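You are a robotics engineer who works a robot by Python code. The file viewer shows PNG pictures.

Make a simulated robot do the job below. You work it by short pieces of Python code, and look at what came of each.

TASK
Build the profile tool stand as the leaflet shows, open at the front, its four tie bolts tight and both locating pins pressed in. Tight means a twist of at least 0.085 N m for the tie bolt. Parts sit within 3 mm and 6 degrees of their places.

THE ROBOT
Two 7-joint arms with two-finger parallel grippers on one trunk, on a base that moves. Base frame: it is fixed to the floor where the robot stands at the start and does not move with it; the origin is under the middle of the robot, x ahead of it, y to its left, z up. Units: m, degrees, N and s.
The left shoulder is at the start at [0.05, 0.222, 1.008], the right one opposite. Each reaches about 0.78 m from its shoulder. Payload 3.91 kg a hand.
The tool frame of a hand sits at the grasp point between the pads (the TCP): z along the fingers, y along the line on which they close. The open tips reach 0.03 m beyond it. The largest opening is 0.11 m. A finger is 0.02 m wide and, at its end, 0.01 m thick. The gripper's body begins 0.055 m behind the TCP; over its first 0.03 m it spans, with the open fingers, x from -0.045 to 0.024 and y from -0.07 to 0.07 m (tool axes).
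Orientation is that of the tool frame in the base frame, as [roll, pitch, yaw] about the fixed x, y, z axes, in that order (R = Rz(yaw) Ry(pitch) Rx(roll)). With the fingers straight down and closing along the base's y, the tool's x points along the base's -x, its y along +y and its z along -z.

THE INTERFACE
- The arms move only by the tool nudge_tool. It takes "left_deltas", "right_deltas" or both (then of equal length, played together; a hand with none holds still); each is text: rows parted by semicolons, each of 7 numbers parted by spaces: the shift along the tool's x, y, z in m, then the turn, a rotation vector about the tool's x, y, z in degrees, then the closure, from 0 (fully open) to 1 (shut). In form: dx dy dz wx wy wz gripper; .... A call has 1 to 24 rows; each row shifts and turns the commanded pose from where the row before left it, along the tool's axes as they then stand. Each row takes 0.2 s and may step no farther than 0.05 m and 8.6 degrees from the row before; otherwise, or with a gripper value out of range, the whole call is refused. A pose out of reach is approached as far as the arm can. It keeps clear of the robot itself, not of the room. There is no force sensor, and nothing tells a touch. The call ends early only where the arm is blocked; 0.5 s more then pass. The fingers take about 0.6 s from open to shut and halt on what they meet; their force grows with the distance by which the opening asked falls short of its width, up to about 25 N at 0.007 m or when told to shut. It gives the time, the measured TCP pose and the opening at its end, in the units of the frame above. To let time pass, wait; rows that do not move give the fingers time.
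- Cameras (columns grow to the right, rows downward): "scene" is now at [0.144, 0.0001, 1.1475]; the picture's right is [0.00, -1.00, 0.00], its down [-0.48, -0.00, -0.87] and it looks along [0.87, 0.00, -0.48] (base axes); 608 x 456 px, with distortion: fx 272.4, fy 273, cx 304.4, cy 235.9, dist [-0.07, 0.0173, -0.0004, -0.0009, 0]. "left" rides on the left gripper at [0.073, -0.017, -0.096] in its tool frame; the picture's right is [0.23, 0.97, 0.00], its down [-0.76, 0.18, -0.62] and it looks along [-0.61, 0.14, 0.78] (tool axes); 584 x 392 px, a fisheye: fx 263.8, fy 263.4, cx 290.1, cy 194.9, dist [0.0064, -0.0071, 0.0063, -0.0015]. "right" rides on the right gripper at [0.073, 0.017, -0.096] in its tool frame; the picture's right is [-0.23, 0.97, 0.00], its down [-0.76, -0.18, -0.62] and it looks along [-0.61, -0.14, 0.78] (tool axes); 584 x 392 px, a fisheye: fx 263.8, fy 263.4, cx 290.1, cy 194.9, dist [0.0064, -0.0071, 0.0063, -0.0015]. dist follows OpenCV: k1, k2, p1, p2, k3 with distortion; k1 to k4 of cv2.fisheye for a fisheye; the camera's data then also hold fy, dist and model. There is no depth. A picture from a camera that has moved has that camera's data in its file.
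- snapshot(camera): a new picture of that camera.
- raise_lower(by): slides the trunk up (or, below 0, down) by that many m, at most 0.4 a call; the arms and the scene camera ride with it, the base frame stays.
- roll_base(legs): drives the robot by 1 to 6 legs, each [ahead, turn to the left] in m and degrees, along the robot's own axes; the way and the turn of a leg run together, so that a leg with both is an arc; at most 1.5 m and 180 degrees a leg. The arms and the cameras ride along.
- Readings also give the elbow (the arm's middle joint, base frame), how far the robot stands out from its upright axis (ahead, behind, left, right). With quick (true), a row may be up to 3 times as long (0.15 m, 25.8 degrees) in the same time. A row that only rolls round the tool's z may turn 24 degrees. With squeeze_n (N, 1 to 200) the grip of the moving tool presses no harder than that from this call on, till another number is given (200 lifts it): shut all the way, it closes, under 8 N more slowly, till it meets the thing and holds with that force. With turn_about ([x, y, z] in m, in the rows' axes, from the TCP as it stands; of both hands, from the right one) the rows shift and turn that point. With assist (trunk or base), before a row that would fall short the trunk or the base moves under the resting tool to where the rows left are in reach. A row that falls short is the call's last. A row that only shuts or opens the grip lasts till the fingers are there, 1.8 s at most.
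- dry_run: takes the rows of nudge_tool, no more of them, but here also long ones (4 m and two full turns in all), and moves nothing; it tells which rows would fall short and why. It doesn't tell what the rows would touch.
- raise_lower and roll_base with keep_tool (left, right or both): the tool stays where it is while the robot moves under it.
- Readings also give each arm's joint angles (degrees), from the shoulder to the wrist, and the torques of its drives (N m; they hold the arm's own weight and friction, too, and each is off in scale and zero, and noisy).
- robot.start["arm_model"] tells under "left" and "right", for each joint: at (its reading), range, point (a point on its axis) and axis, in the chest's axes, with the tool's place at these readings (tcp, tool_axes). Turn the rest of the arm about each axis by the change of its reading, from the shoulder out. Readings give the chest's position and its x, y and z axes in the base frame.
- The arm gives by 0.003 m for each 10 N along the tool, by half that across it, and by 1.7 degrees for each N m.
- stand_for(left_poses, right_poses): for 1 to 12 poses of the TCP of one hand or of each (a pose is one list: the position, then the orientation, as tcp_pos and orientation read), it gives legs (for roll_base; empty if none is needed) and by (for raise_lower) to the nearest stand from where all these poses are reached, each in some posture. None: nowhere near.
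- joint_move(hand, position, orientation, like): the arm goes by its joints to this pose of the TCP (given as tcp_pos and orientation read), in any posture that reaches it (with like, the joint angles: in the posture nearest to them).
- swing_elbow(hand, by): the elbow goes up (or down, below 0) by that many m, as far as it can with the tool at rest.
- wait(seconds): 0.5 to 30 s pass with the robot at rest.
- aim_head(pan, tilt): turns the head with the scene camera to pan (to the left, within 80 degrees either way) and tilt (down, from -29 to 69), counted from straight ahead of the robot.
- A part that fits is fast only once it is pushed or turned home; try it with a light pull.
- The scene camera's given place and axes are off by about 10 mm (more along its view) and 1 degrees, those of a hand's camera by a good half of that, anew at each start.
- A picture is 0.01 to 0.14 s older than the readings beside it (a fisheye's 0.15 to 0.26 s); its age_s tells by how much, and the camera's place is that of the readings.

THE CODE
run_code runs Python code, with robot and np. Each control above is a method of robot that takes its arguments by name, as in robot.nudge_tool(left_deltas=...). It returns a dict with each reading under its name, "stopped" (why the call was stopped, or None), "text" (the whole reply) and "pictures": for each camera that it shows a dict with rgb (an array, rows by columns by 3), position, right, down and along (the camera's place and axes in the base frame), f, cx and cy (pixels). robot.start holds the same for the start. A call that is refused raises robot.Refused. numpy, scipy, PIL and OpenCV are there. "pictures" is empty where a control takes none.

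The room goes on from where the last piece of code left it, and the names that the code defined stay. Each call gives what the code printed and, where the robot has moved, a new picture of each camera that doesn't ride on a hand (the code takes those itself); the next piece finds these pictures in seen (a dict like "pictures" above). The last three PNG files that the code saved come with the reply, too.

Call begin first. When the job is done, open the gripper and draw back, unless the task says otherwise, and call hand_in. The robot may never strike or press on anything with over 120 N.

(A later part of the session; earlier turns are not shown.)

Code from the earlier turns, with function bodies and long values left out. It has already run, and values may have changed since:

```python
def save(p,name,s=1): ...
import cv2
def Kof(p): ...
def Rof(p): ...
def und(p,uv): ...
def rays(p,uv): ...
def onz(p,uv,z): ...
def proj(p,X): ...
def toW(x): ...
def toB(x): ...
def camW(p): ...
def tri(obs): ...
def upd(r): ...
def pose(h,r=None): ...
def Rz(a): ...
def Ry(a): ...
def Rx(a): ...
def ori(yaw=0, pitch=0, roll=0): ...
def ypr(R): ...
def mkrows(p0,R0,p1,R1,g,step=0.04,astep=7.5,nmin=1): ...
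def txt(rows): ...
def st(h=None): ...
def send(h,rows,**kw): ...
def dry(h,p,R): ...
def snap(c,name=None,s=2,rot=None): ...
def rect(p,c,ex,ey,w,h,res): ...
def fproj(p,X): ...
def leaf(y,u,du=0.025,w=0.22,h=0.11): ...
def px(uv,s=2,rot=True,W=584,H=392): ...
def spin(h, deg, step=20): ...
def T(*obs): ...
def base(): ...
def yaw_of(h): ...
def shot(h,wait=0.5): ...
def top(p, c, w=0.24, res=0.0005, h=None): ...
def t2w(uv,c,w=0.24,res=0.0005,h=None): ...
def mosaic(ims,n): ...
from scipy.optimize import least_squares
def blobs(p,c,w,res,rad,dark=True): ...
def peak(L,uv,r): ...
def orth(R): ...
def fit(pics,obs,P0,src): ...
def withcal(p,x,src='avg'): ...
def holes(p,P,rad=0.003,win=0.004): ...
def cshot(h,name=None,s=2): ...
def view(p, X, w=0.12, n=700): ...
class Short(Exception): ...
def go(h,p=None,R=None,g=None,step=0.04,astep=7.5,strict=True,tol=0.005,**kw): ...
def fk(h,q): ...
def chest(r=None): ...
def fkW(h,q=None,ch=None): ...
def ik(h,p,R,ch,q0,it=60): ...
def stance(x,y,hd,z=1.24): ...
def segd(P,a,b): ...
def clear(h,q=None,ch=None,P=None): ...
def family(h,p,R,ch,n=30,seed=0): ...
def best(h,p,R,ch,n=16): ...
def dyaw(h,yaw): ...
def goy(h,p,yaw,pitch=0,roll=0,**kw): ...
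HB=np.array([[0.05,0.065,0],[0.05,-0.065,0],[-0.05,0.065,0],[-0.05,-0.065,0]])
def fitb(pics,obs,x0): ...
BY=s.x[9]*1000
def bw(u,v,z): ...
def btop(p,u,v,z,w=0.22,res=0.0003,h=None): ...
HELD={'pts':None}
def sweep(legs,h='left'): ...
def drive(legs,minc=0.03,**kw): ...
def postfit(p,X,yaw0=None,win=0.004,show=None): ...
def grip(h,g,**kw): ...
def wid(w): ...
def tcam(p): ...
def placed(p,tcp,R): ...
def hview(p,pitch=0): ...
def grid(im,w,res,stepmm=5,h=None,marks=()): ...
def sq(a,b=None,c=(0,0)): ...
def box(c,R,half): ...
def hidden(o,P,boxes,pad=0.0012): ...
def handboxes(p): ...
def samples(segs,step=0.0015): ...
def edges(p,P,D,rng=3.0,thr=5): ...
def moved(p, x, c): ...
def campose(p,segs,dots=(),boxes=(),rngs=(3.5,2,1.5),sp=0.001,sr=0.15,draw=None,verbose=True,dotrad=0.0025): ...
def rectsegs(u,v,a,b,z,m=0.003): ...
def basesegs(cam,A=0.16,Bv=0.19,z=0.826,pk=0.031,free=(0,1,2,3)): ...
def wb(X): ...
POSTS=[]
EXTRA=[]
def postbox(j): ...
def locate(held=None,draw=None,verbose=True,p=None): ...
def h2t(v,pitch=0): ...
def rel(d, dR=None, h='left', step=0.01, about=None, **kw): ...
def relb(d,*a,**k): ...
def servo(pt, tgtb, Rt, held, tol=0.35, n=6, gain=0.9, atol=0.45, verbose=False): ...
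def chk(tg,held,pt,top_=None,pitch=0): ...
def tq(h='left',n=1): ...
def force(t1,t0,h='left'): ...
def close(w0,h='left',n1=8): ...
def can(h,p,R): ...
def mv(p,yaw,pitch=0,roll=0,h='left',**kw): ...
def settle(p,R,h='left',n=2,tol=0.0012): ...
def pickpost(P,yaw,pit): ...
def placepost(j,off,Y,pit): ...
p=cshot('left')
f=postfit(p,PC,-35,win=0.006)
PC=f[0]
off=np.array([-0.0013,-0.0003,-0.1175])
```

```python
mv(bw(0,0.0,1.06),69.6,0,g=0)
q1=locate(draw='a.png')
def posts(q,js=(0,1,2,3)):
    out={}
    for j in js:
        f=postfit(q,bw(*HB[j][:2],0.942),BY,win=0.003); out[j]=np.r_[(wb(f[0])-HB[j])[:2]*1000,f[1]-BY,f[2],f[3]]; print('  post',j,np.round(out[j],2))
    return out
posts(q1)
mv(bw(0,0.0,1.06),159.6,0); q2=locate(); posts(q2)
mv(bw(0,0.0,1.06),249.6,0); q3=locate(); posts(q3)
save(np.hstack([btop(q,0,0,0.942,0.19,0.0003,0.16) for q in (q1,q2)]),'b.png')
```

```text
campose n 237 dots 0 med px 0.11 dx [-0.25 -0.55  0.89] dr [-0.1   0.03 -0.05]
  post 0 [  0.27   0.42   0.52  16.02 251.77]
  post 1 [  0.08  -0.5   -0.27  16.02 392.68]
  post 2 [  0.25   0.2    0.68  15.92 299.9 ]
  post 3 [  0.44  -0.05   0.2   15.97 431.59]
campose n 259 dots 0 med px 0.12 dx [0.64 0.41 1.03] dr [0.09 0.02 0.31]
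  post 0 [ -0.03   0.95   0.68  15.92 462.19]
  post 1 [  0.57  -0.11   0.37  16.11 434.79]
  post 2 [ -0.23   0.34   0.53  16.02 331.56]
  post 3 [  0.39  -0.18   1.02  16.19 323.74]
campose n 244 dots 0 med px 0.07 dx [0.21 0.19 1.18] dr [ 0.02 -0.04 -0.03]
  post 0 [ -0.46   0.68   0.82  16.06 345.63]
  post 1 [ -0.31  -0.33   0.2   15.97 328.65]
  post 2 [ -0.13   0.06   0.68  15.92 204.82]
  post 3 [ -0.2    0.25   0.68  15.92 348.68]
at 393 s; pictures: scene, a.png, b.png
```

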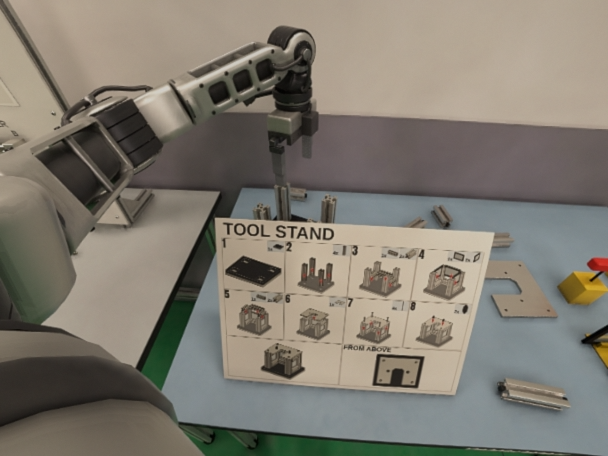

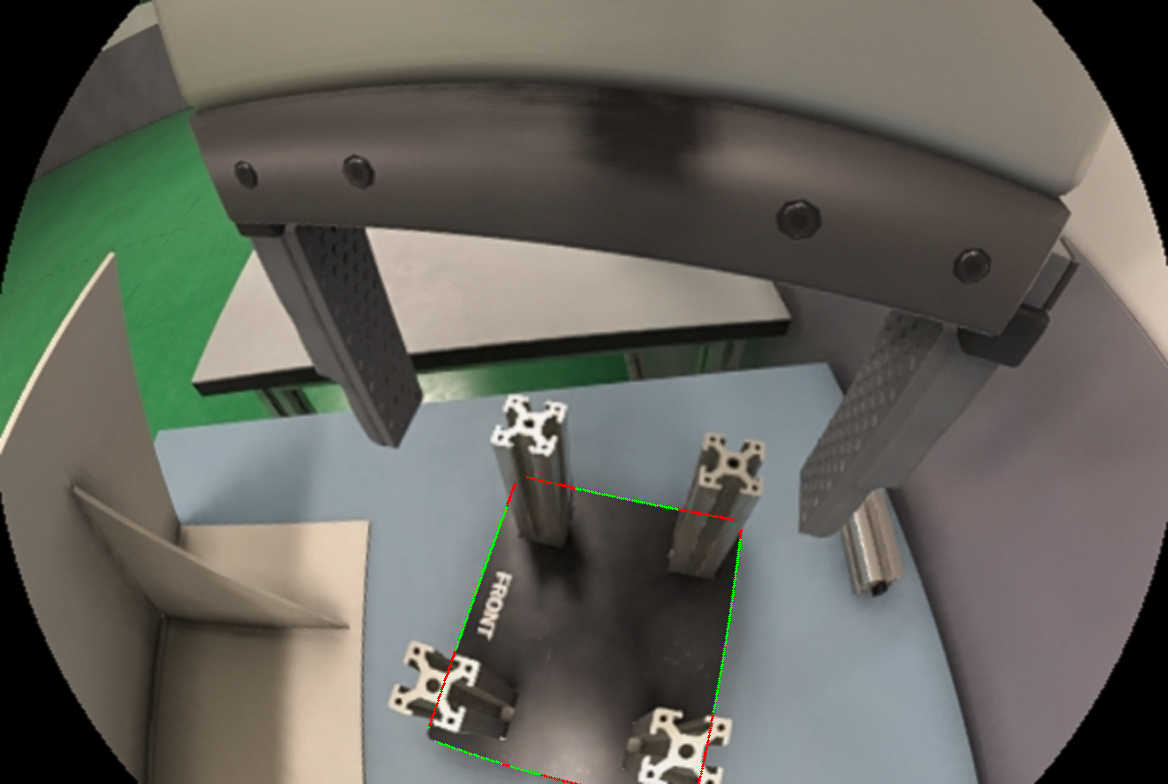

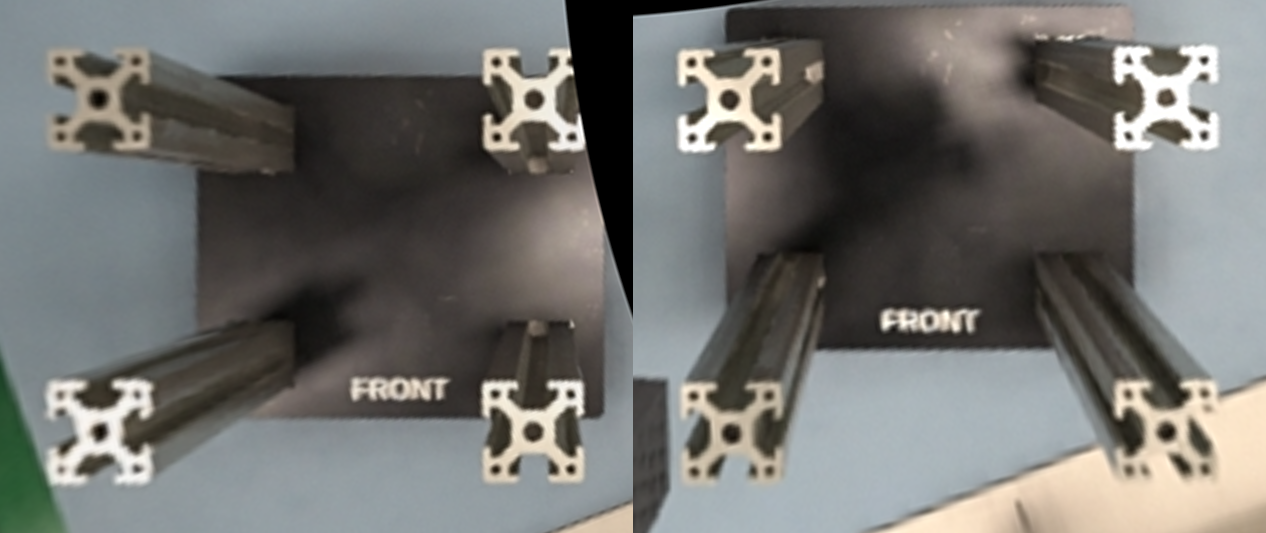

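```python
mv([1.13,0.28,1.13],100,0); st('left')
drive([[0,-45]]); st('left')
mv([1.09,0.02,1.0],50,0); st('left'); print(clear('left'))
p1=cshot('left','a.png')
save(top(p1,[1.17,-0.06,0.83],0.4,0.0004),'b.png')
```

```text
left [1.1314 0.28   1.1295] ypr [100.2  -0.1  -0. ] w 0.11 q [83.9, 56.4, -64.4, 72.1, -99.9, 108.2, -36.0] elb [0.923 0.454 1.23 ]
base [  0.4907   0.1762 -76.2   ] sweep clearance 0.092
left [ 1.013  -0.21    1.1289] ypr [54.8 -0.  -0. ] w 0.11 q [83.9, 56.4, -64.5, 72.1, -100.0, 108.3, -35.9] elb [0.988 0.066 1.231]
left [1.0907 0.0196 1.004 ] ypr [50.3  0.1 -0.3] w 0.11 q [58.3, 101.2, -73.4, 99.2, -86.6, 74.6, -55.4] elb [0.995 0.283 1.27 ]
[0.1184 0.1443 0.1258 0.1    0.1084]
at 401 s; pictures: scene, a.png, b.png
```

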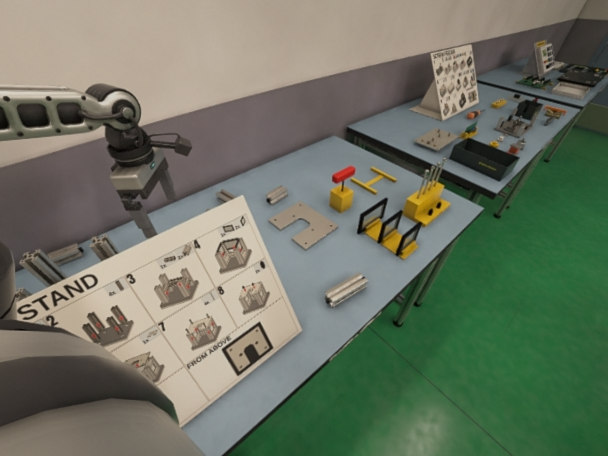

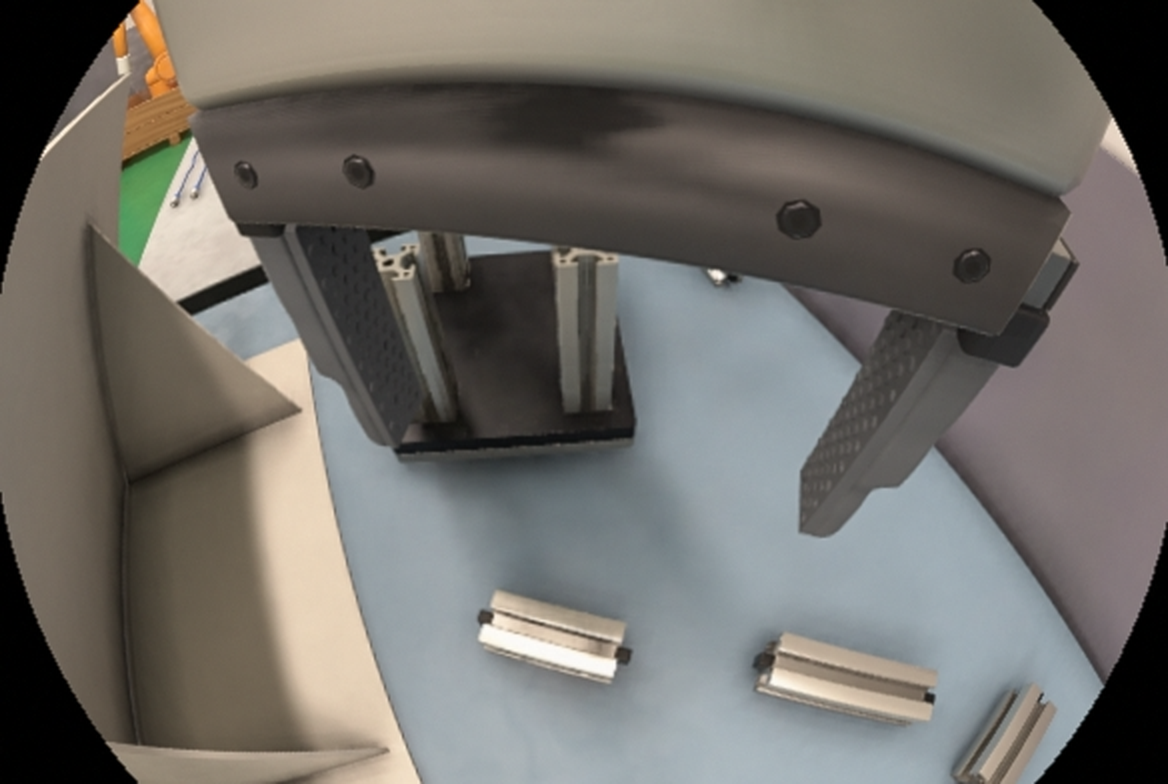

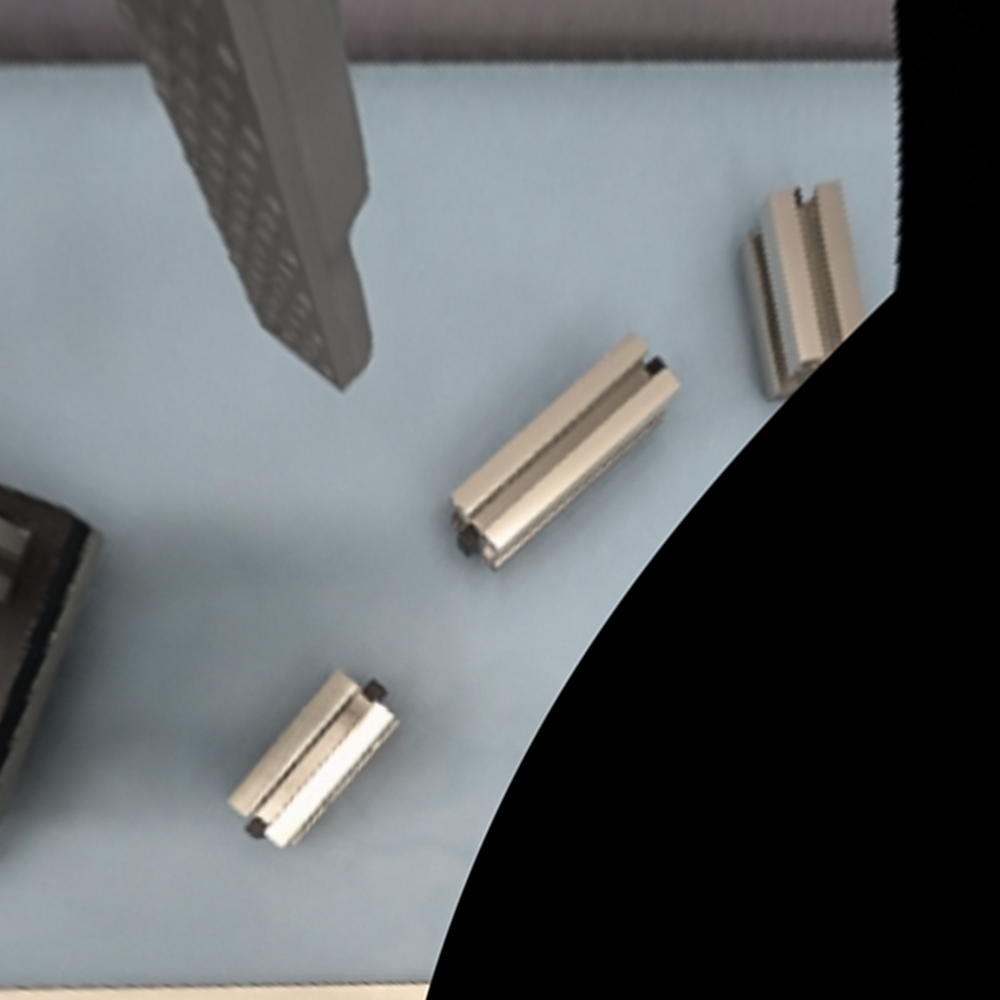

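```python
c,Rc=chest(); hd=base()[2]
tgtR=c+Rc@np.array([0.37,-0.16,-0.03]); az=np.degrees(np.arctan2(-0.16,0.37-0.144))
mv(tgtR,hd+az-90,0,h='right',g=1); st('right')
robot.aim_head(pan=az,tilt=18); upd(robot.wait(seconds=0.5))
p=snap('scene'); t,R=pose('right')
im=rect(p,t-0.07*R[:,2],R[:,0],R[:,2],0.24,0.24,0.00025)
for k in range(-12,13):
    col=(255,0,0) if k else (255,255,0)
    cv2.line(im,(480+k*40,0),(480+k*40,12),col); cv2.line(im,(0,760+k*40-240),(12,760+k*40-240),col)
cv2.line(im,(0,760),(960,760),(255,255,0)); cv2.line(im,(480,0),(480,960),(255,255,0))
save(im,'a.png'); print(R.T@(p['position']-t))
```

```text
right [ 0.4238 -0.2234  1.2142] ypr [158.7  -0.2  -0. ] w 0.0 q [111.7, 44.2, -83.9, 111.0, -67.3, 103.5, 15.7] elb [ 0.147 -0.179  1.33 ]
[-0.0614 -0.2552 -0.1887]
at 406 s; pictures: scene, a.png
```

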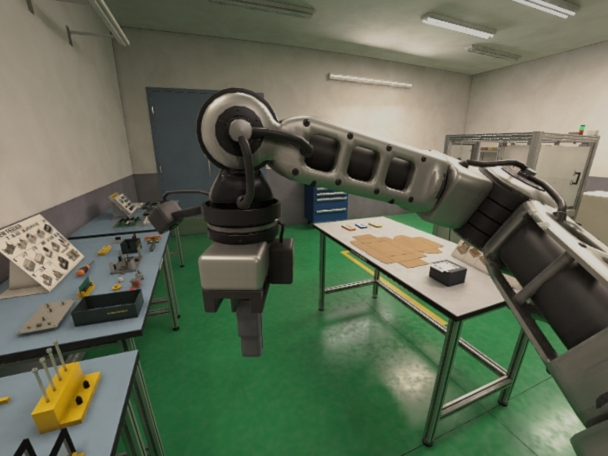

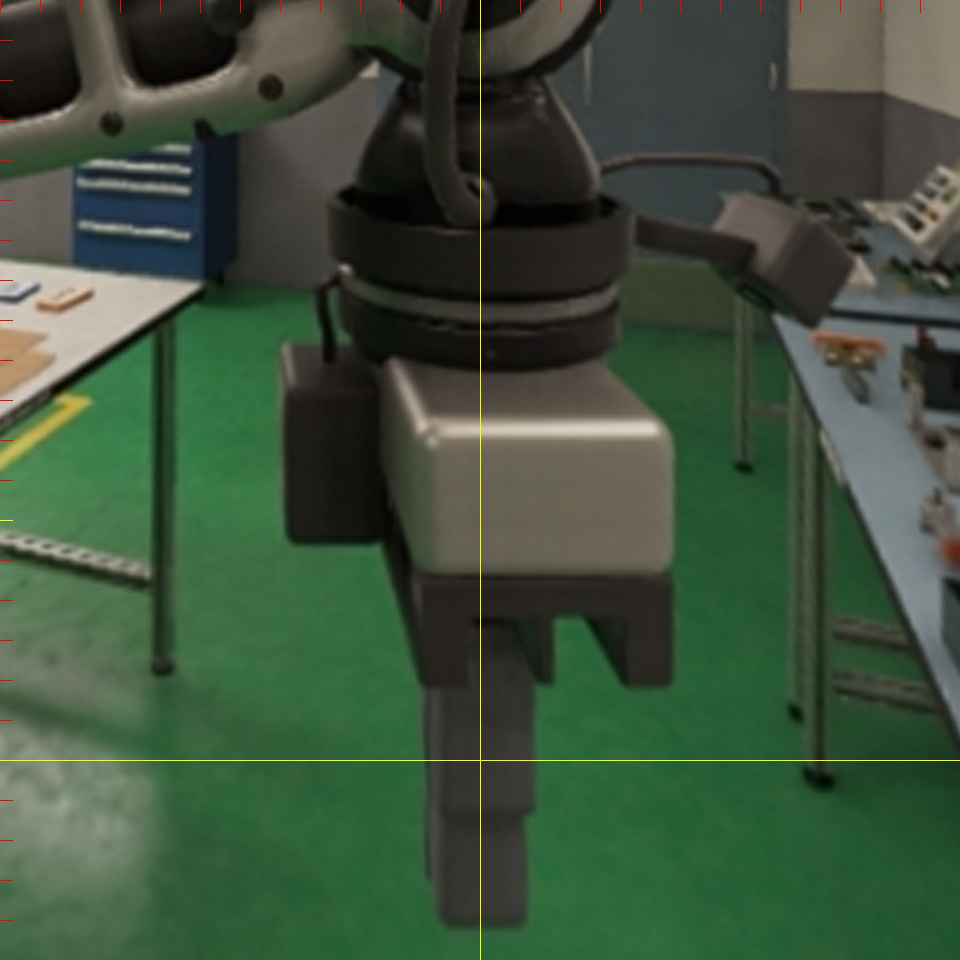

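```python
c,Rc=chest(); mv(c+Rc@np.array([0.31,-0.29,-0.07]),base()[2]-80,0,h='right',g=0)
robot.aim_head(pan=40,tilt=45)
def rtop(p,c,yaw,w=0.06,h=0.13,res=0.00015):
    R=Rz(yaw); return rect(p,c,-R[:,1],-R[:,0],w,h,res)
def objfit(p,segf,x0,sig,rngs=(4,2.5,1.5),boxes=(),thr=5,verbose=True,step=0.001):
    x=np.array(x0,float); sig=np.array(sig,float)
    for rng in rngs:
        segs=segf(x); P,D,I=samples(segs,step); cnt=np.bincount(I); fr=np.concatenate([(np.arange(n)+.5)/n for n in cnt])
        uv,n,ok,g=edges(p,P,D,rng,thr); ok&=~hidden(p['position'],P,list(boxes)+handboxes(p),0.0003); w=np.minimum(g/15,1)
        def pts(x):
            A=np.array(segf(x)); return A[I,0]+(A[I,1]-A[I,0])*fr[:,None]
        def f(z):
            return np.r_[(((fproj(p,pts(x0+z*sig))-uv)*n).sum(1)*w)[ok],z*0.4]
        s=least_squares(f,(x-x0)/sig,loss='cauchy',f_scale=0.4); x=x0+s.x*sig
    res=((fproj(p,pts(x))-uv)*n).sum(1)
    if verbose: print('  objfit',[(i,int((ok&(I==i)).sum()),round(float(np.median(res[ok&(I==i)])),2)) for i in range(len(segs)) if (ok&(I==i)).sum()>1])
    return x
def railsegs(x):
    # x: X,Y,z top,yaw,length
    R=Rz(x[3]); c=np.array(x[:3]); L=x[4]/2; S_=[]
    for s in(1,-1):
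        S_.append(((-L+.002,s*0.015,0),(L-.002,s*0.015,0)))
        S_.append(((-L+.002,s*0.0045,0),(L-.002,s*0.0045,0)))
        for e in(1,-1): S_.append(((e*L,s*0.0055,0),(e*L,s*0.0135,0)))
    return [(c+R@np.array(a),c+R@np.array(b)) for a,b in S_]
def railfit(p,x0,sig=(0.003,0.003,1e-5,3,0.002),name=None,**kw):
    x=objfit(p,railsegs,np.array(x0,float),sig,**kw)
    if name:
        h=x[4]+0.04; save(grid(rtop(p,x[:3],x[3],0.07,h),0.07,0.00015,marks=[sq(x[4],0.03)]),name)
    return x
R2=np.array([1.0664,0.0148,0.83,139,0.069]); R3=np.array([1.193,-0.0864,0.83,131.5,0.099])
print(railfit(p1,R2),railfit(p1,R3))
mv([1.07,0.012,0.93],139,0,g=wid(0.06)); st('left'); print(clear('left'))
p=cshot('left','a.png'); R2=railfit(p,R2,name='b.png'); print(R2)
```

```text
objfit [(0, 65, -0.66), (1, 65, 0.7), (2, 7, -0.11), (3, 8, 0.12), (4, 65, -0.0), (5, 65, -0.02), (6, 8, -0.07), (7, 7, 0.09)]
  objfit [(0, 94, -0.66), (1, 94, 0.27), (2, 7, 0.09), (3, 7, -0.02), (4, 94, 0.13), (5, 94, -0.06), (6, 7, 0.16), (7, 7, -0.16)]
[  1.0663   0.0156   0.83   139.7035   0.0694] [  1.1935  -0.0864   0.83   132.2986   0.0986]
left [1.0697 0.0145 0.9273] ypr [138.7   0.3   0. ] w 0.0602 q [49.5, 95.9, -77.2, 98.6, -90.0, 62.5, 37.8] elb [1.004 0.259 1.254]
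[0.1078 0.0991 0.0978 0.0628 0.1656]
  objfit [(0, 64, -0.7), (1, 64, 0.14), (2, 7, -0.07), (3, 8, -0.04), (4, 64, 0.17), (5, 64, -0.11), (6, 8, -0.0), (7, 6, -0.11)]
[  1.0658   0.0165   0.83   139.5262   0.069 ]
at 413 s; pictures: scene, a.png, b.png
```

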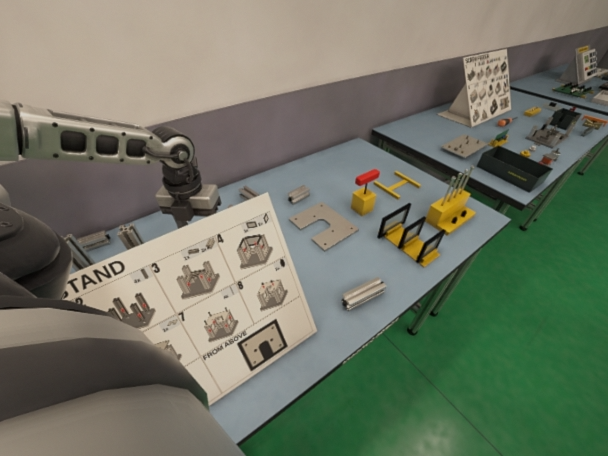

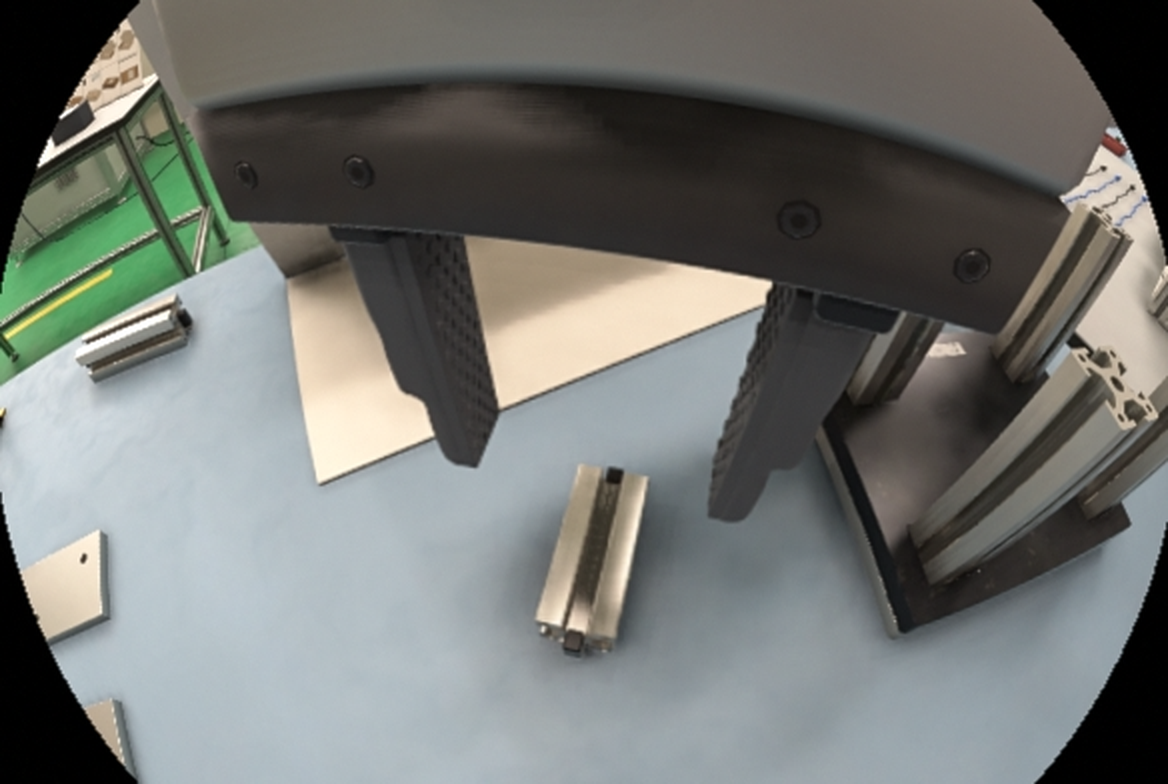

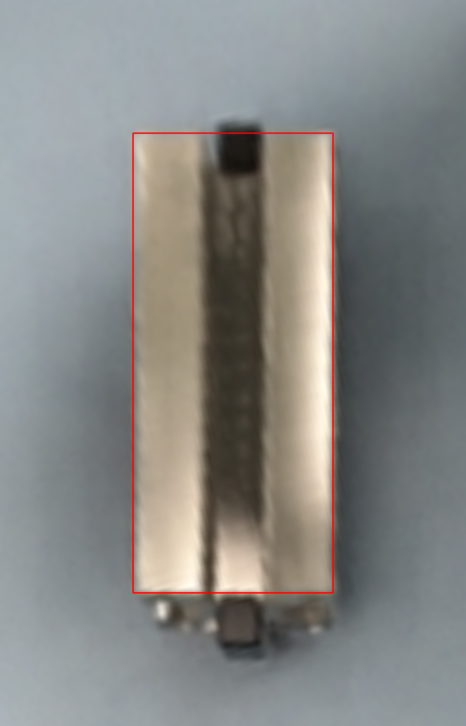

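```python
def pickrail(x,pit=4,dx=0.0,zg=0.85,yaw=None):
    yaw=x[3] if yaw is None else yaw
    R=ori(yaw,pit); g=np.r_[x[:2],zg]-Rz(yaw)@[dx,0,0]
    go('left',g+[0,0,0.03],R,g=wid(0.055)); settle(g+[0,0,0.03],R)
    p=cshot('left'); x=railfit(p,x,verbose=False); yaw=yaw+((x[3]-yaw+90)%180-90); R=ori(yaw,pit)
    g=np.r_[x[:2],zg]-Rz(yaw)@[dx,0,0]
    go('left',g,R,step=0.015); settle(g,R); print('clear',clear('left'))
    p=cshot('left'); print(close(0.038))
    pe=cshot('left'); z=np.mean([pe['tcp'][2],p['tcp'][2],fkW('left')[0][2]-0.0005]); print(z, ypr(pe['R']))
    rel([0,0,0.04],step=0.02)
    pf=cshot('left','a.png')
    xh=railfit(hview(pf,pit),[dx,-0.0004,0.83-z,0,x[4]],sig=(0.002,0.001,0.0007,0.7,0.0002),name='b.png'); print(xh,pf['w'])
    return xh
R2[4]=0.069
xh=pickrail(R2)
```

```text
clear [0.0827 0.0791 0.0875 0.0515 0.1548]
(0.03, 0.0292)
0.8513017830795157 [140.    3.8  -0.1]
  objfit [(0, 64, -0.08), (1, 50, 1.03), (2, 4, -0.33), (3, 8, -0.01), (4, 65, 0.1), (5, 67, -0.09), (6, 8, -0.08), (7, 7, -0.04)]
[ 0.0019  0.0001 -0.0244  0.2892  0.0715] 0.0292
at 423 s; pictures: scene, a.png, b.png
```

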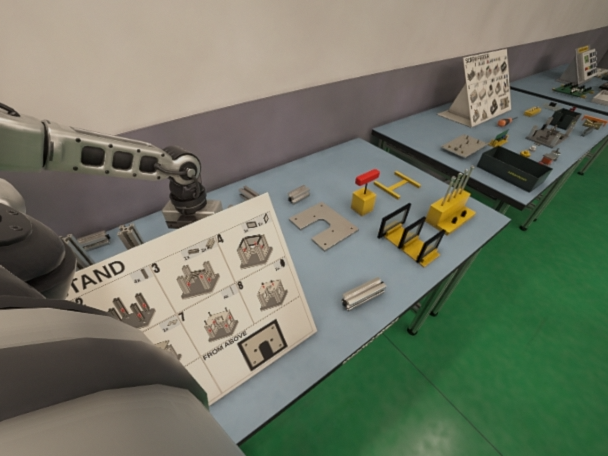

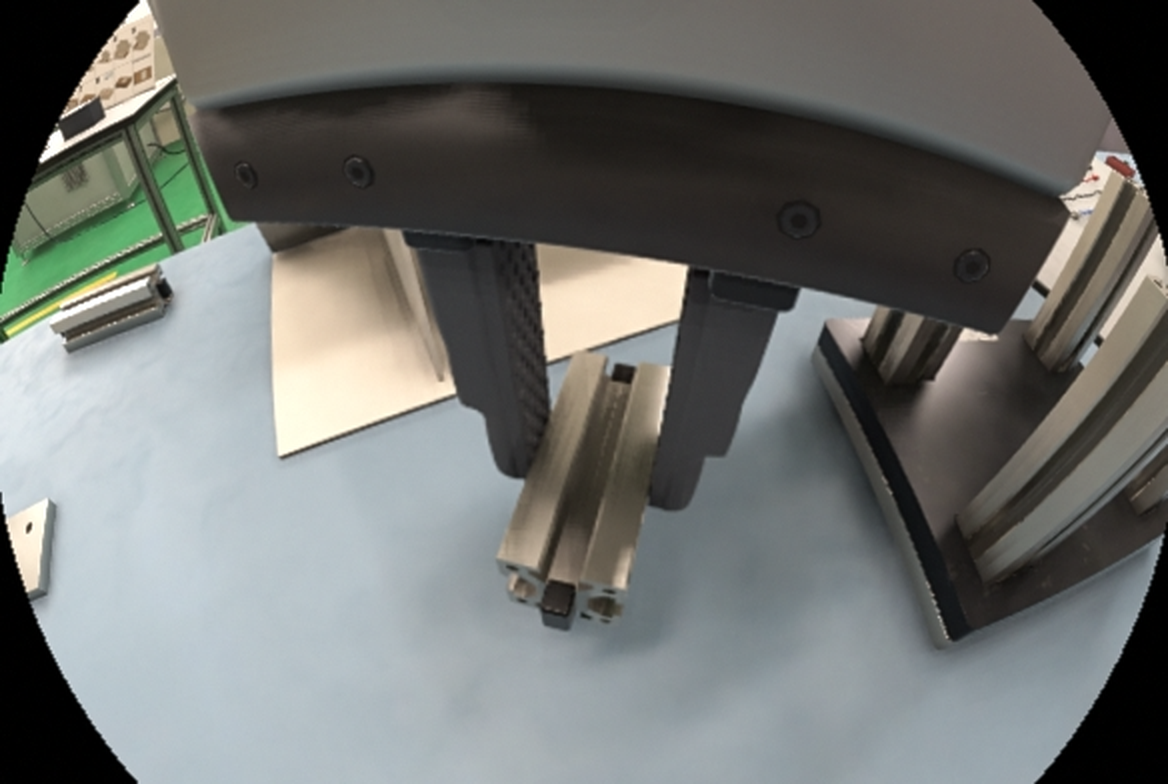

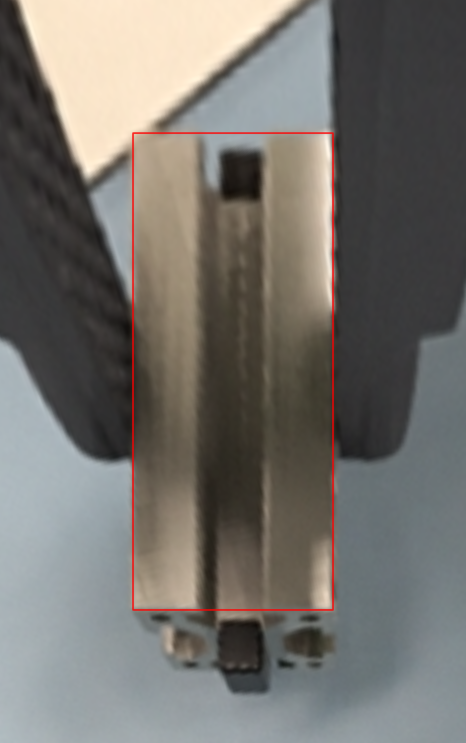

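```python
def objfit(p,segf,x0,sig,rngs=(4,2.5,1.5),boxes=(),thr=5,verbose=True,step=0.001):
    x0=np.array(x0,float); x=x0.copy(); sig=np.array(sig,float)
    for rng in rngs:
        segs=segf(x); P,D,I=samples(segs,step); cnt=np.bincount(I); fr=np.concatenate([(np.arange(n)+.5)/n for n in cnt])
        uv,n,ok,g=edges(p,P,D,rng,thr); ok&=~hidden(p['position'],P,list(boxes)+handboxes(p),0.0003)
        w=np.minimum(g/15,1)/np.sqrt(np.maximum(cnt[I]/6,1))
        def pts(x):
            A=np.array(segf(x)); return A[I,0]+(A[I,1]-A[I,0])*fr[:,None]
        def f(z):
            r=((fproj(p,pts(x0+z*sig))-uv)*n).sum(1); r=np.sign(r)*0.4*np.sqrt(np.log1p((r/0.4)**2))
            return np.r_[(r*w)[ok],z*0.4]
        s=least_squares(f,(x-x0)/sig); x=x0+s.x*sig
    res=((fproj(p,pts(x))-uv)*n).sum(1)
    if verbose: print('  objfit',[(i,int((ok&(I==i)).sum()),round(float(np.median(res[ok&(I==i)])),2)) for i in range(len(segs)) if (ok&(I==i)).sum()>1])
    return x
def railsegs(x):
    R=Rz(x[3]); c=np.array(x[:3]); L=x[4]/2; S_=[]
    for s in(1,-1):
        S_.append(((-L+.002,s*0.0147,0),(L-.002,s*0.0147,0)))
        S_.append(((-L+.002,s*0.0046,0),(L-.002,s*0.0046,0)))
        for e in(1,-1): S_.append(((e*L,s*0.0058,0),(e*L,s*0.0132,0)))
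    return [(c+R@np.array(a),c+R@np.array(b)) for a,b in S_]
def inhand(p,x0,pit,name=None):
    return railfit(hview(p,pit),x0,sig=(0.002,0.001,0.0005,0.7,0.0002),name=name,verbose=False)
pf=cshot('left'); xh=inhand(pf,[0,0,-0.0213,0,0.0692],4); print(xh)
def railheld(xh,pit): return box(h2t([xh[0],xh[1],xh[2]-0.015],pit),ori(0,pit).T@Rz(xh[3]),[xh[4]/2+0.006,0.015,0.015])
def railpt(xh,pit,e): return h2t(np.array(xh[:3])+Rz(xh[3])@[e*xh[4]/2,0,-0.03],pit)
pit=4; Y=BY+180; held=railheld(xh,pit); HELD['pts']=[np.array([0,0,0.05])]
mv([1.09,0.03,1.03],Y,pit); print(clear('left'))
cen=np.array([0,-0.065,0.942])
mv(bw(*cen)+[0,0,0.075],Y,pit+3.3); st('left'); print(clear('left'))
q=locate(held,'a.png'); posts(q,(1,))
for e in(-1,1): print((wb(q['tcp']+q['R']@railpt(xh,pit,e))-cen)*1000)
```

```text
[-0.0005 -0.0002 -0.021   0.2039  0.0693]
[0.1264 0.1596 0.1403 0.1119 0.2072]
left [1.1027 0.1685 1.0179] ypr [159.8   7.4   0. ] w 0.0292 q [54.7, 121.1, -82.6, 98.5, -70.7, 71.2, 29.4] elb [0.947 0.352 1.324]
[0.1585 0.1677 0.1554 0.1287 0.2233]
campose n 114 dots 0 med px 0.10 dx [ 0.44 -1.05  1.58] dr [-0.03 -0.08 -0.02]
  post 1 [ -0.03  -0.23   0.07  16.05 441.7 ]
[31.4864  0.9145 24.0241]
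[-37.6838   0.5094  28.1866]
at 426 s; pictures: scene, a.png
```

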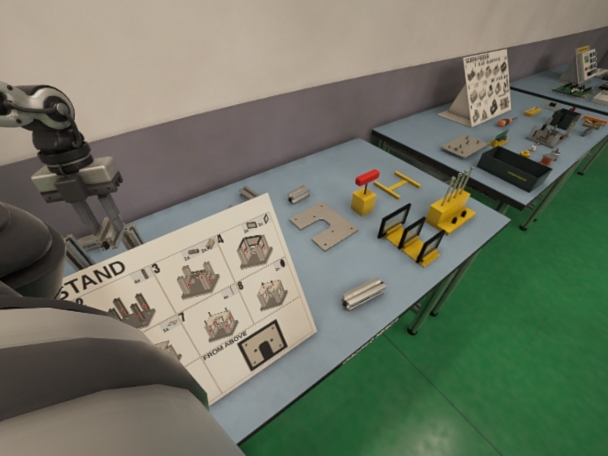

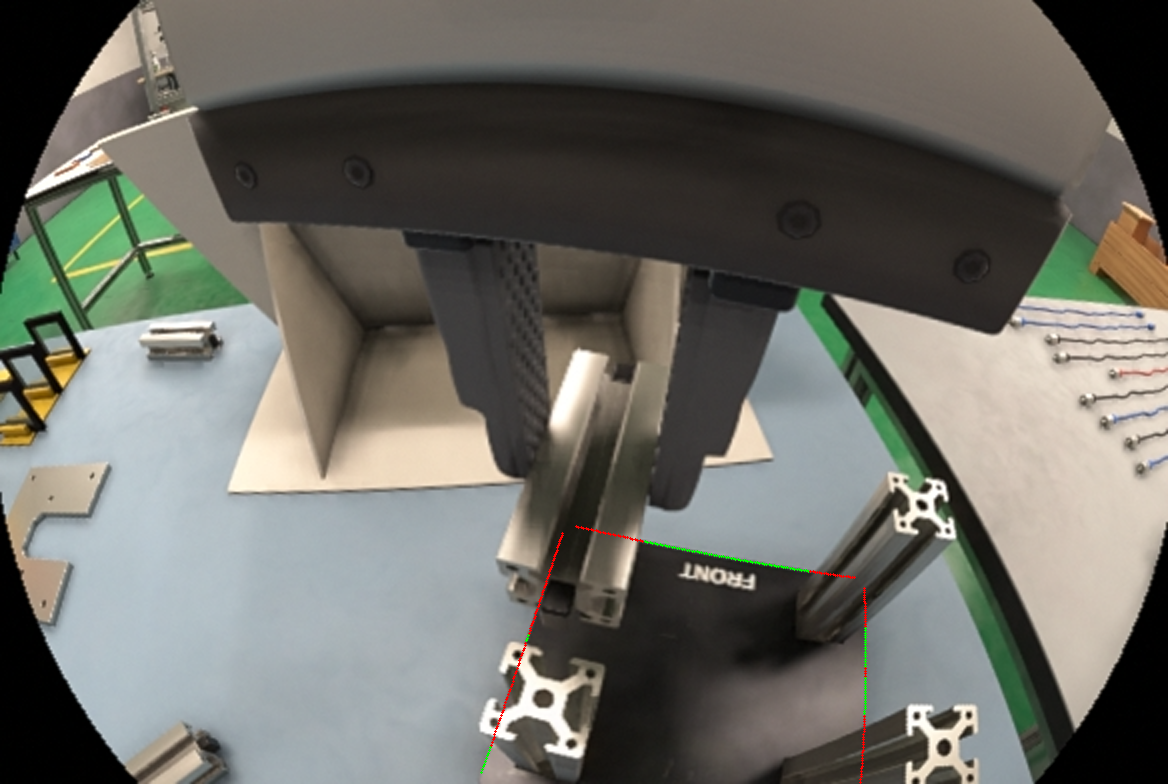

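```python
PT={0:[0,0.0006],1:[0.0001,-0.0003],2:[0,0.0002],3:[0.0002,0]}   # measured offsets of the post tops
TOPDOTS=[True]
def locate(held=None,draw=None,verbose=True,p=None,skip=()):
    p=p or cshot('left')
    def bx(q):
        B=[box(bw(*HB[j][:2],0.8765),Rz(BY),[0.015,0.015,0.0635]) for j in POSTS]+list(EXTRA)
        if held is not None: B.append(box(q['tcp']+q['R']@held[0],q['R']@held[1],held[2]))
        return B
    q=campose(p,basesegs(p['position'],free=()),[],bx,draw=draw,verbose=verbose)
    if TOPDOTS[0]:
        # refine the position at the level of the post tops
        d=[];w=[]; B=bx(q)[len(POSTS):]+handboxes(q)
        for j in POSTS:
            if j in skip: continue
            X=bw(*(HB[j][:2]+PT[j]),0.942); C=np.array([X+Rz(BY)@[a,b,0] for a in(-.0113,.0113) for b in(-.0113,.0113)]); uv=fproj(q,C)
            if hidden(q['position'],C,B,0.002).any() or uv[:,1].min()<5 or np.hypot(uv[:,0]-290,uv[:,1]-195).max()>280: continue
            f=postfit(q,X,BY,win=0.003)
            if f[3]>100 and abs(f[2]-16)<0.4: d.append(X-f[0]); w.append(1/np.linalg.norm(X-q['position'])**4)
        if d:
            dd=np.average(d,0,w); q=moved(q,np.r_[dd*0.7,0,0,0],None)
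            if verbose: print('  tops',np.round(np.array(d)[:,:2]*1000,2).tolist())
    return q
def ends(xh,pit,cen,held,t0=None,**kw):
    q=locate(held,verbose=False,**kw); E=[(wb(q['tcp']+q['R']@railpt(xh,pit,e))-cen)*1000 for e in(-1,1)]
    F=force(tq(n=2),t0) if t0 is not None else np.zeros(3)
    print('near',np.round(E[0],1),'far',np.round(E[1],1),'ypr',np.round(ypr(q['R']),1),'F',np.round(F,1)); return q,np.array(E),F
def enter(xh,pit,Y,cen,gap,nearj,tilt=3.3):
    held=railheld(xh,pit); a=Rz(Y-BY)@np.array([-1.,0,0])   # towards the near post, plate frame
    pt=railpt(xh,pit,-1); tg=cen+a*(gap/2-0.0013)+[0,0,0.002]
    q,e=servo(pt,tg+[0,0,0.004],ori(Y-xh[3],pit+tilt),held,n=1,tol=0.6)
    q,e=servo(pt,tg,ori(Y-xh[3],pit+tilt),held,n=5,tol=0.55,gain=0.8); t0=tq(n=2)
    relb([0,0,-4-e[2]],step=0.003); q,E,F=ends(xh,pit,cen,held,t0)
    if F[2]>2.5: return False,t0
    relb(a*((gap/2*1000+0.8)-E[0]@a),step=0.003); q,E,F=ends(xh,pit,cen,held,t0,skip=(nearj,))
    relb([0,0,-E[1][2]-1.8],step=0.003); q,E,F=ends(xh,pit,cen,held,t0,skip=(nearj,))
    if F[2]>2.5 or E[1][2]>-0.5: return False,t0
    m=E.mean(0); relb([-m[0],-m[1],-1],ori(Y-xh[3],pit)@q['R'].T,about=railpt(xh,pit,0)); q,E,F=ends(xh,pit,cen,held,t0)
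    m=E.mean(0); relb([-m[0]*.7,-m[1]*.7,-10-m[2]],step=0.003); q,E,F=ends(xh,pit,cen,held,t0)
    save(q['rgb'][::-1,::-1].copy(),'a.png',2)
    return F[2]<2.5,t0
cen=np.array([0.00015,-0.06515,0.942])
ok,t0=enter(xh,pit,Y,cen,0.070,1); print(ok)
```

```text
err [-2.04  0.69 18.01] ang [-0.14 -0.1  -0.34]
  err [-0.62 -0.16  1.2 ] ang [-0.1  -0.16  0.18]
  err [-0.69 -0.02  5.06] ang [-0.1  -0.17  0.19]
  err [0.38 0.76 1.57] ang [-0.05 -0.17  0.18]
  err [ 0.19 -0.16  1.28] ang [-0.08 -0.22  0.16]
  err [ 0.1  -0.51 -0.79] ang [-0.05 -0.17  0.2 ]
near [34.1 -0.5 -1.7] far [-35.1  -0.2   2.6] ypr [159.2   7.5   0. ] F [ 0.2  0.  -0.6]
near [35.1 -0.8 -1.8] far [-34.1  -0.6   2.4] ypr [159.2   7.5   0. ] F [ 0.2 -0.  -0.6]
near [35.2  0.1 -6.2] far [-34.    0.3  -1.9] ypr [159.2   7.6  -0. ] F [ 0.7  0.2 -0.4]
near [35.   0.  -4.4] far [-34.3  -0.6  -4.4] ypr [159.9   4.    0.1] F [0.6 0.4 1.2]
near [ 35.5  -0.2 -10.6] far [-33.8  -0.7 -10.5] ypr [159.8   4.1   0.1] F [0.3 0.1 0.5]
True
at 444 s; pictures: scene, a.png
```

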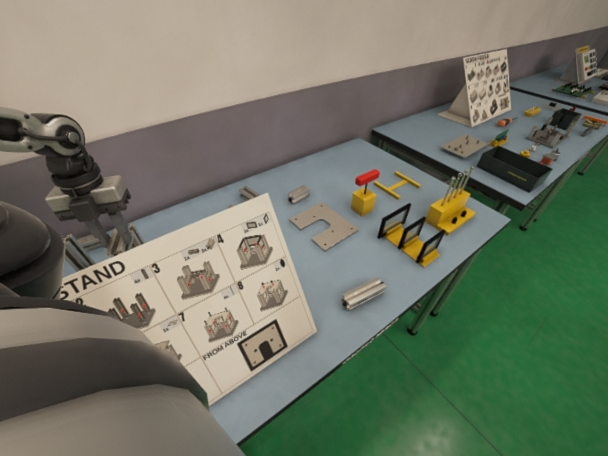

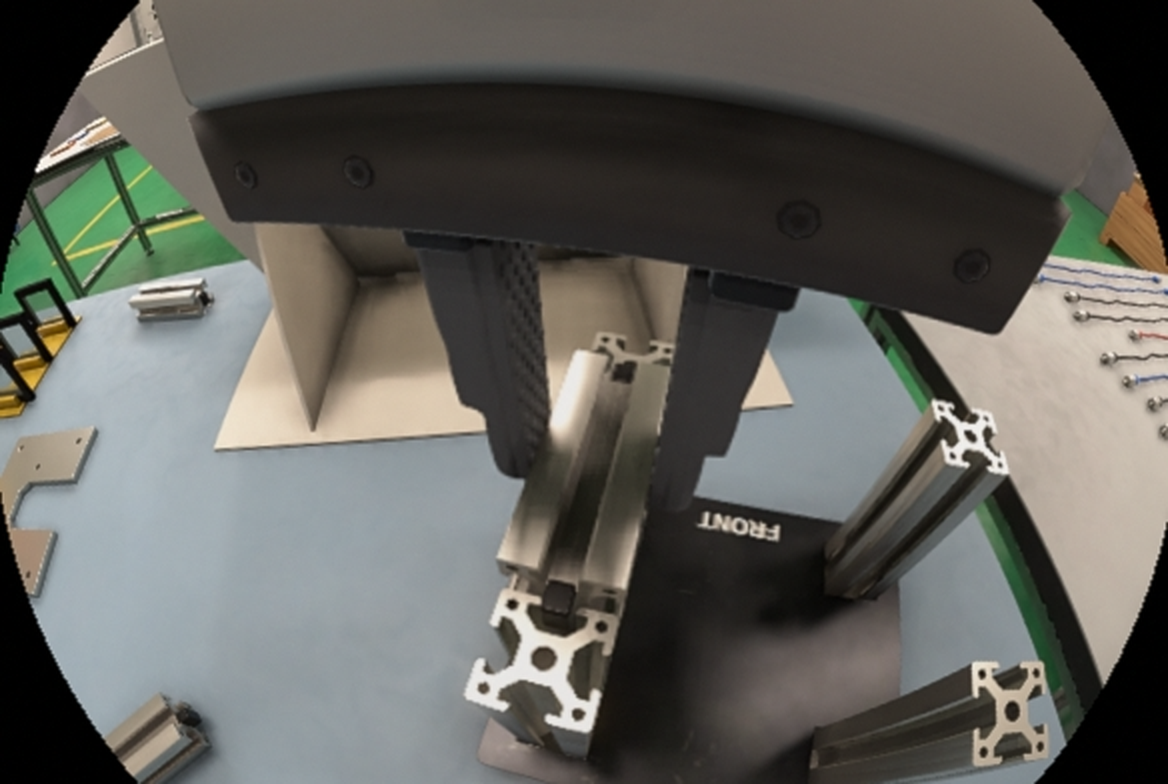

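```python
def slide(xh,pit,Y,cen,zs,Fmax=3.0):
    held=railheld(xh,pit); q,E,F=ends(xh,pit,cen,held)
    for z in zs:
        t0=tq(n=2); m=E.mean(0); lat=np.clip(-m[:2]*0.6,-1,1)
        relb([*lat,z-m[2]],step=0.005); q,E,F=ends(xh,pit,cen,held,t0)
        if F[2]>Fmax: print('force'); break
    save(q['rgb'][::-1,::-1].copy(),'a.png',2); print(clear('left'))
    return q,E
q,E=slide(xh,pit,Y,cen,[-25,-45,-65,-85,-97])
```

```text
near [ 35.5  -0.2 -10.5] far [-33.7  -0.7 -10.4] ypr [159.8   4.1   0.1] F [0. 0. 0.]
near [ 35.4  -0.  -24.5] far [-33.9  -0.5 -24.4] ypr [159.8   4.1   0.2] F [ 0.3 -0.1 -0.4]
near [ 33.8   0.5 -45.5] far [-35.4   0.  -45.4] ypr [159.8   4.    0.2] F [-0.2 -0.4  0.2]
near [ 35.2   0.4 -64.8] far [-34.1  -0.1 -64.8] ypr [159.8   4.    0.1] F [-0.1 -0.3 -0.7]
near [ 34.6   0.5 -86. ] far [-34.7   0.1 -86. ] ypr [159.7   4.    0.1] F [ 0.1 -0.5 -0.8]
near [ 34.6   0.8 -95.9] far [-34.7   0.3 -96. ] ypr [159.7   3.9   0.1] F [ 1.  -0.9  1.5]
[0.1305 0.1113 0.1335 0.1103 0.2036]
at 463 s; pictures: scene, a.png
```

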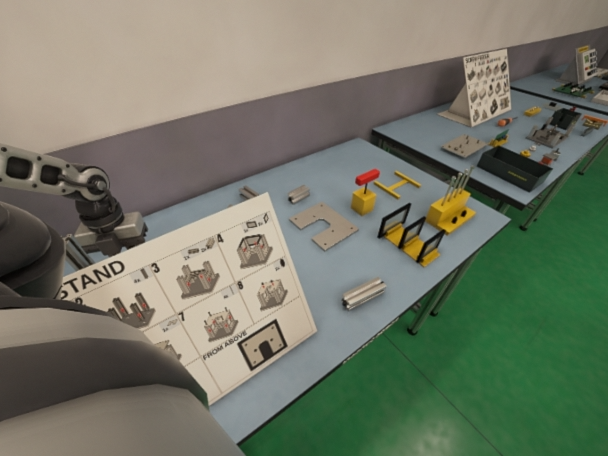

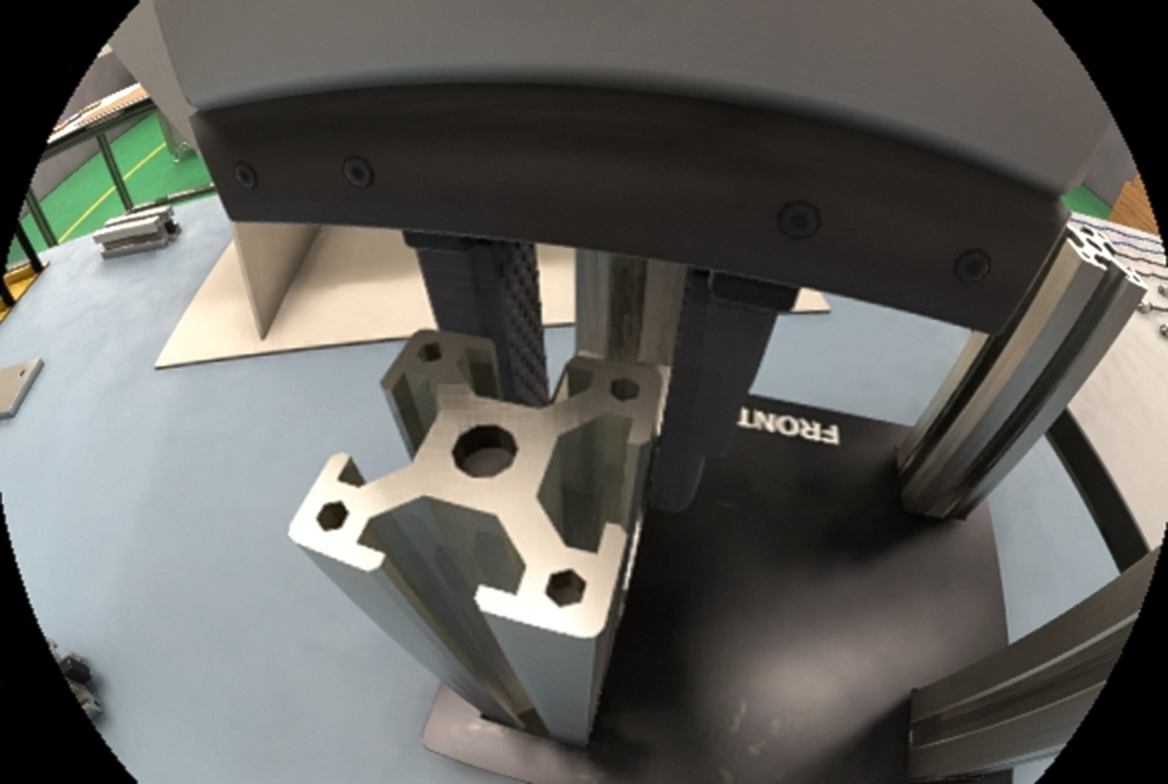

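```python
def creep(total,stepmm=4,Fmax=2.5,t0=None):
    t0=tq(n=3) if t0 is None else t0; z0=pose('left')[0][2]; d=0
    while d<total-1e-6:
        s=min(stepmm,total-d); relb([0,0,-s],step=0.003); d+=s
        F=force(tq(n=2),t0); print('cmd',d,'moved %.1f'%((z0-pose('left')[0][2])*1000),'F',np.round(F,1))
        if F[2]>Fmax: return d,F
    return d,F
creep(21)
q,E,F=ends(xh,pit,cen,held,skip=(1,)); save(q['rgb'][::-1,::-1].copy(),'a.png',2); st('left')
```

```text
cmd 4 moved 5.3 F [-0.5 -0.2 -2. ]
cmd 8 moved 8.8 F [-0.9  0.1 -1.3]
cmd 12 moved 12.7 F [-0.9  0.1 -1.9]
cmd 16 moved 16.1 F [ 1.4 -0.6  3.5]
near [  34.5    1.2 -111.9] far [ -34.8    0.7 -111.9] ypr [159.8   4.    0.1] F [0. 0. 0.]
left [1.1025 0.1681 0.8803] ypr [159.7   4.    0.1] w 0.0292 q [54.6, 107.7, -104.0, 92.1, -74.2, 45.7, 30.9] elb [0.985 0.312 1.279]
at 472 s; pictures: scene, a.png
```

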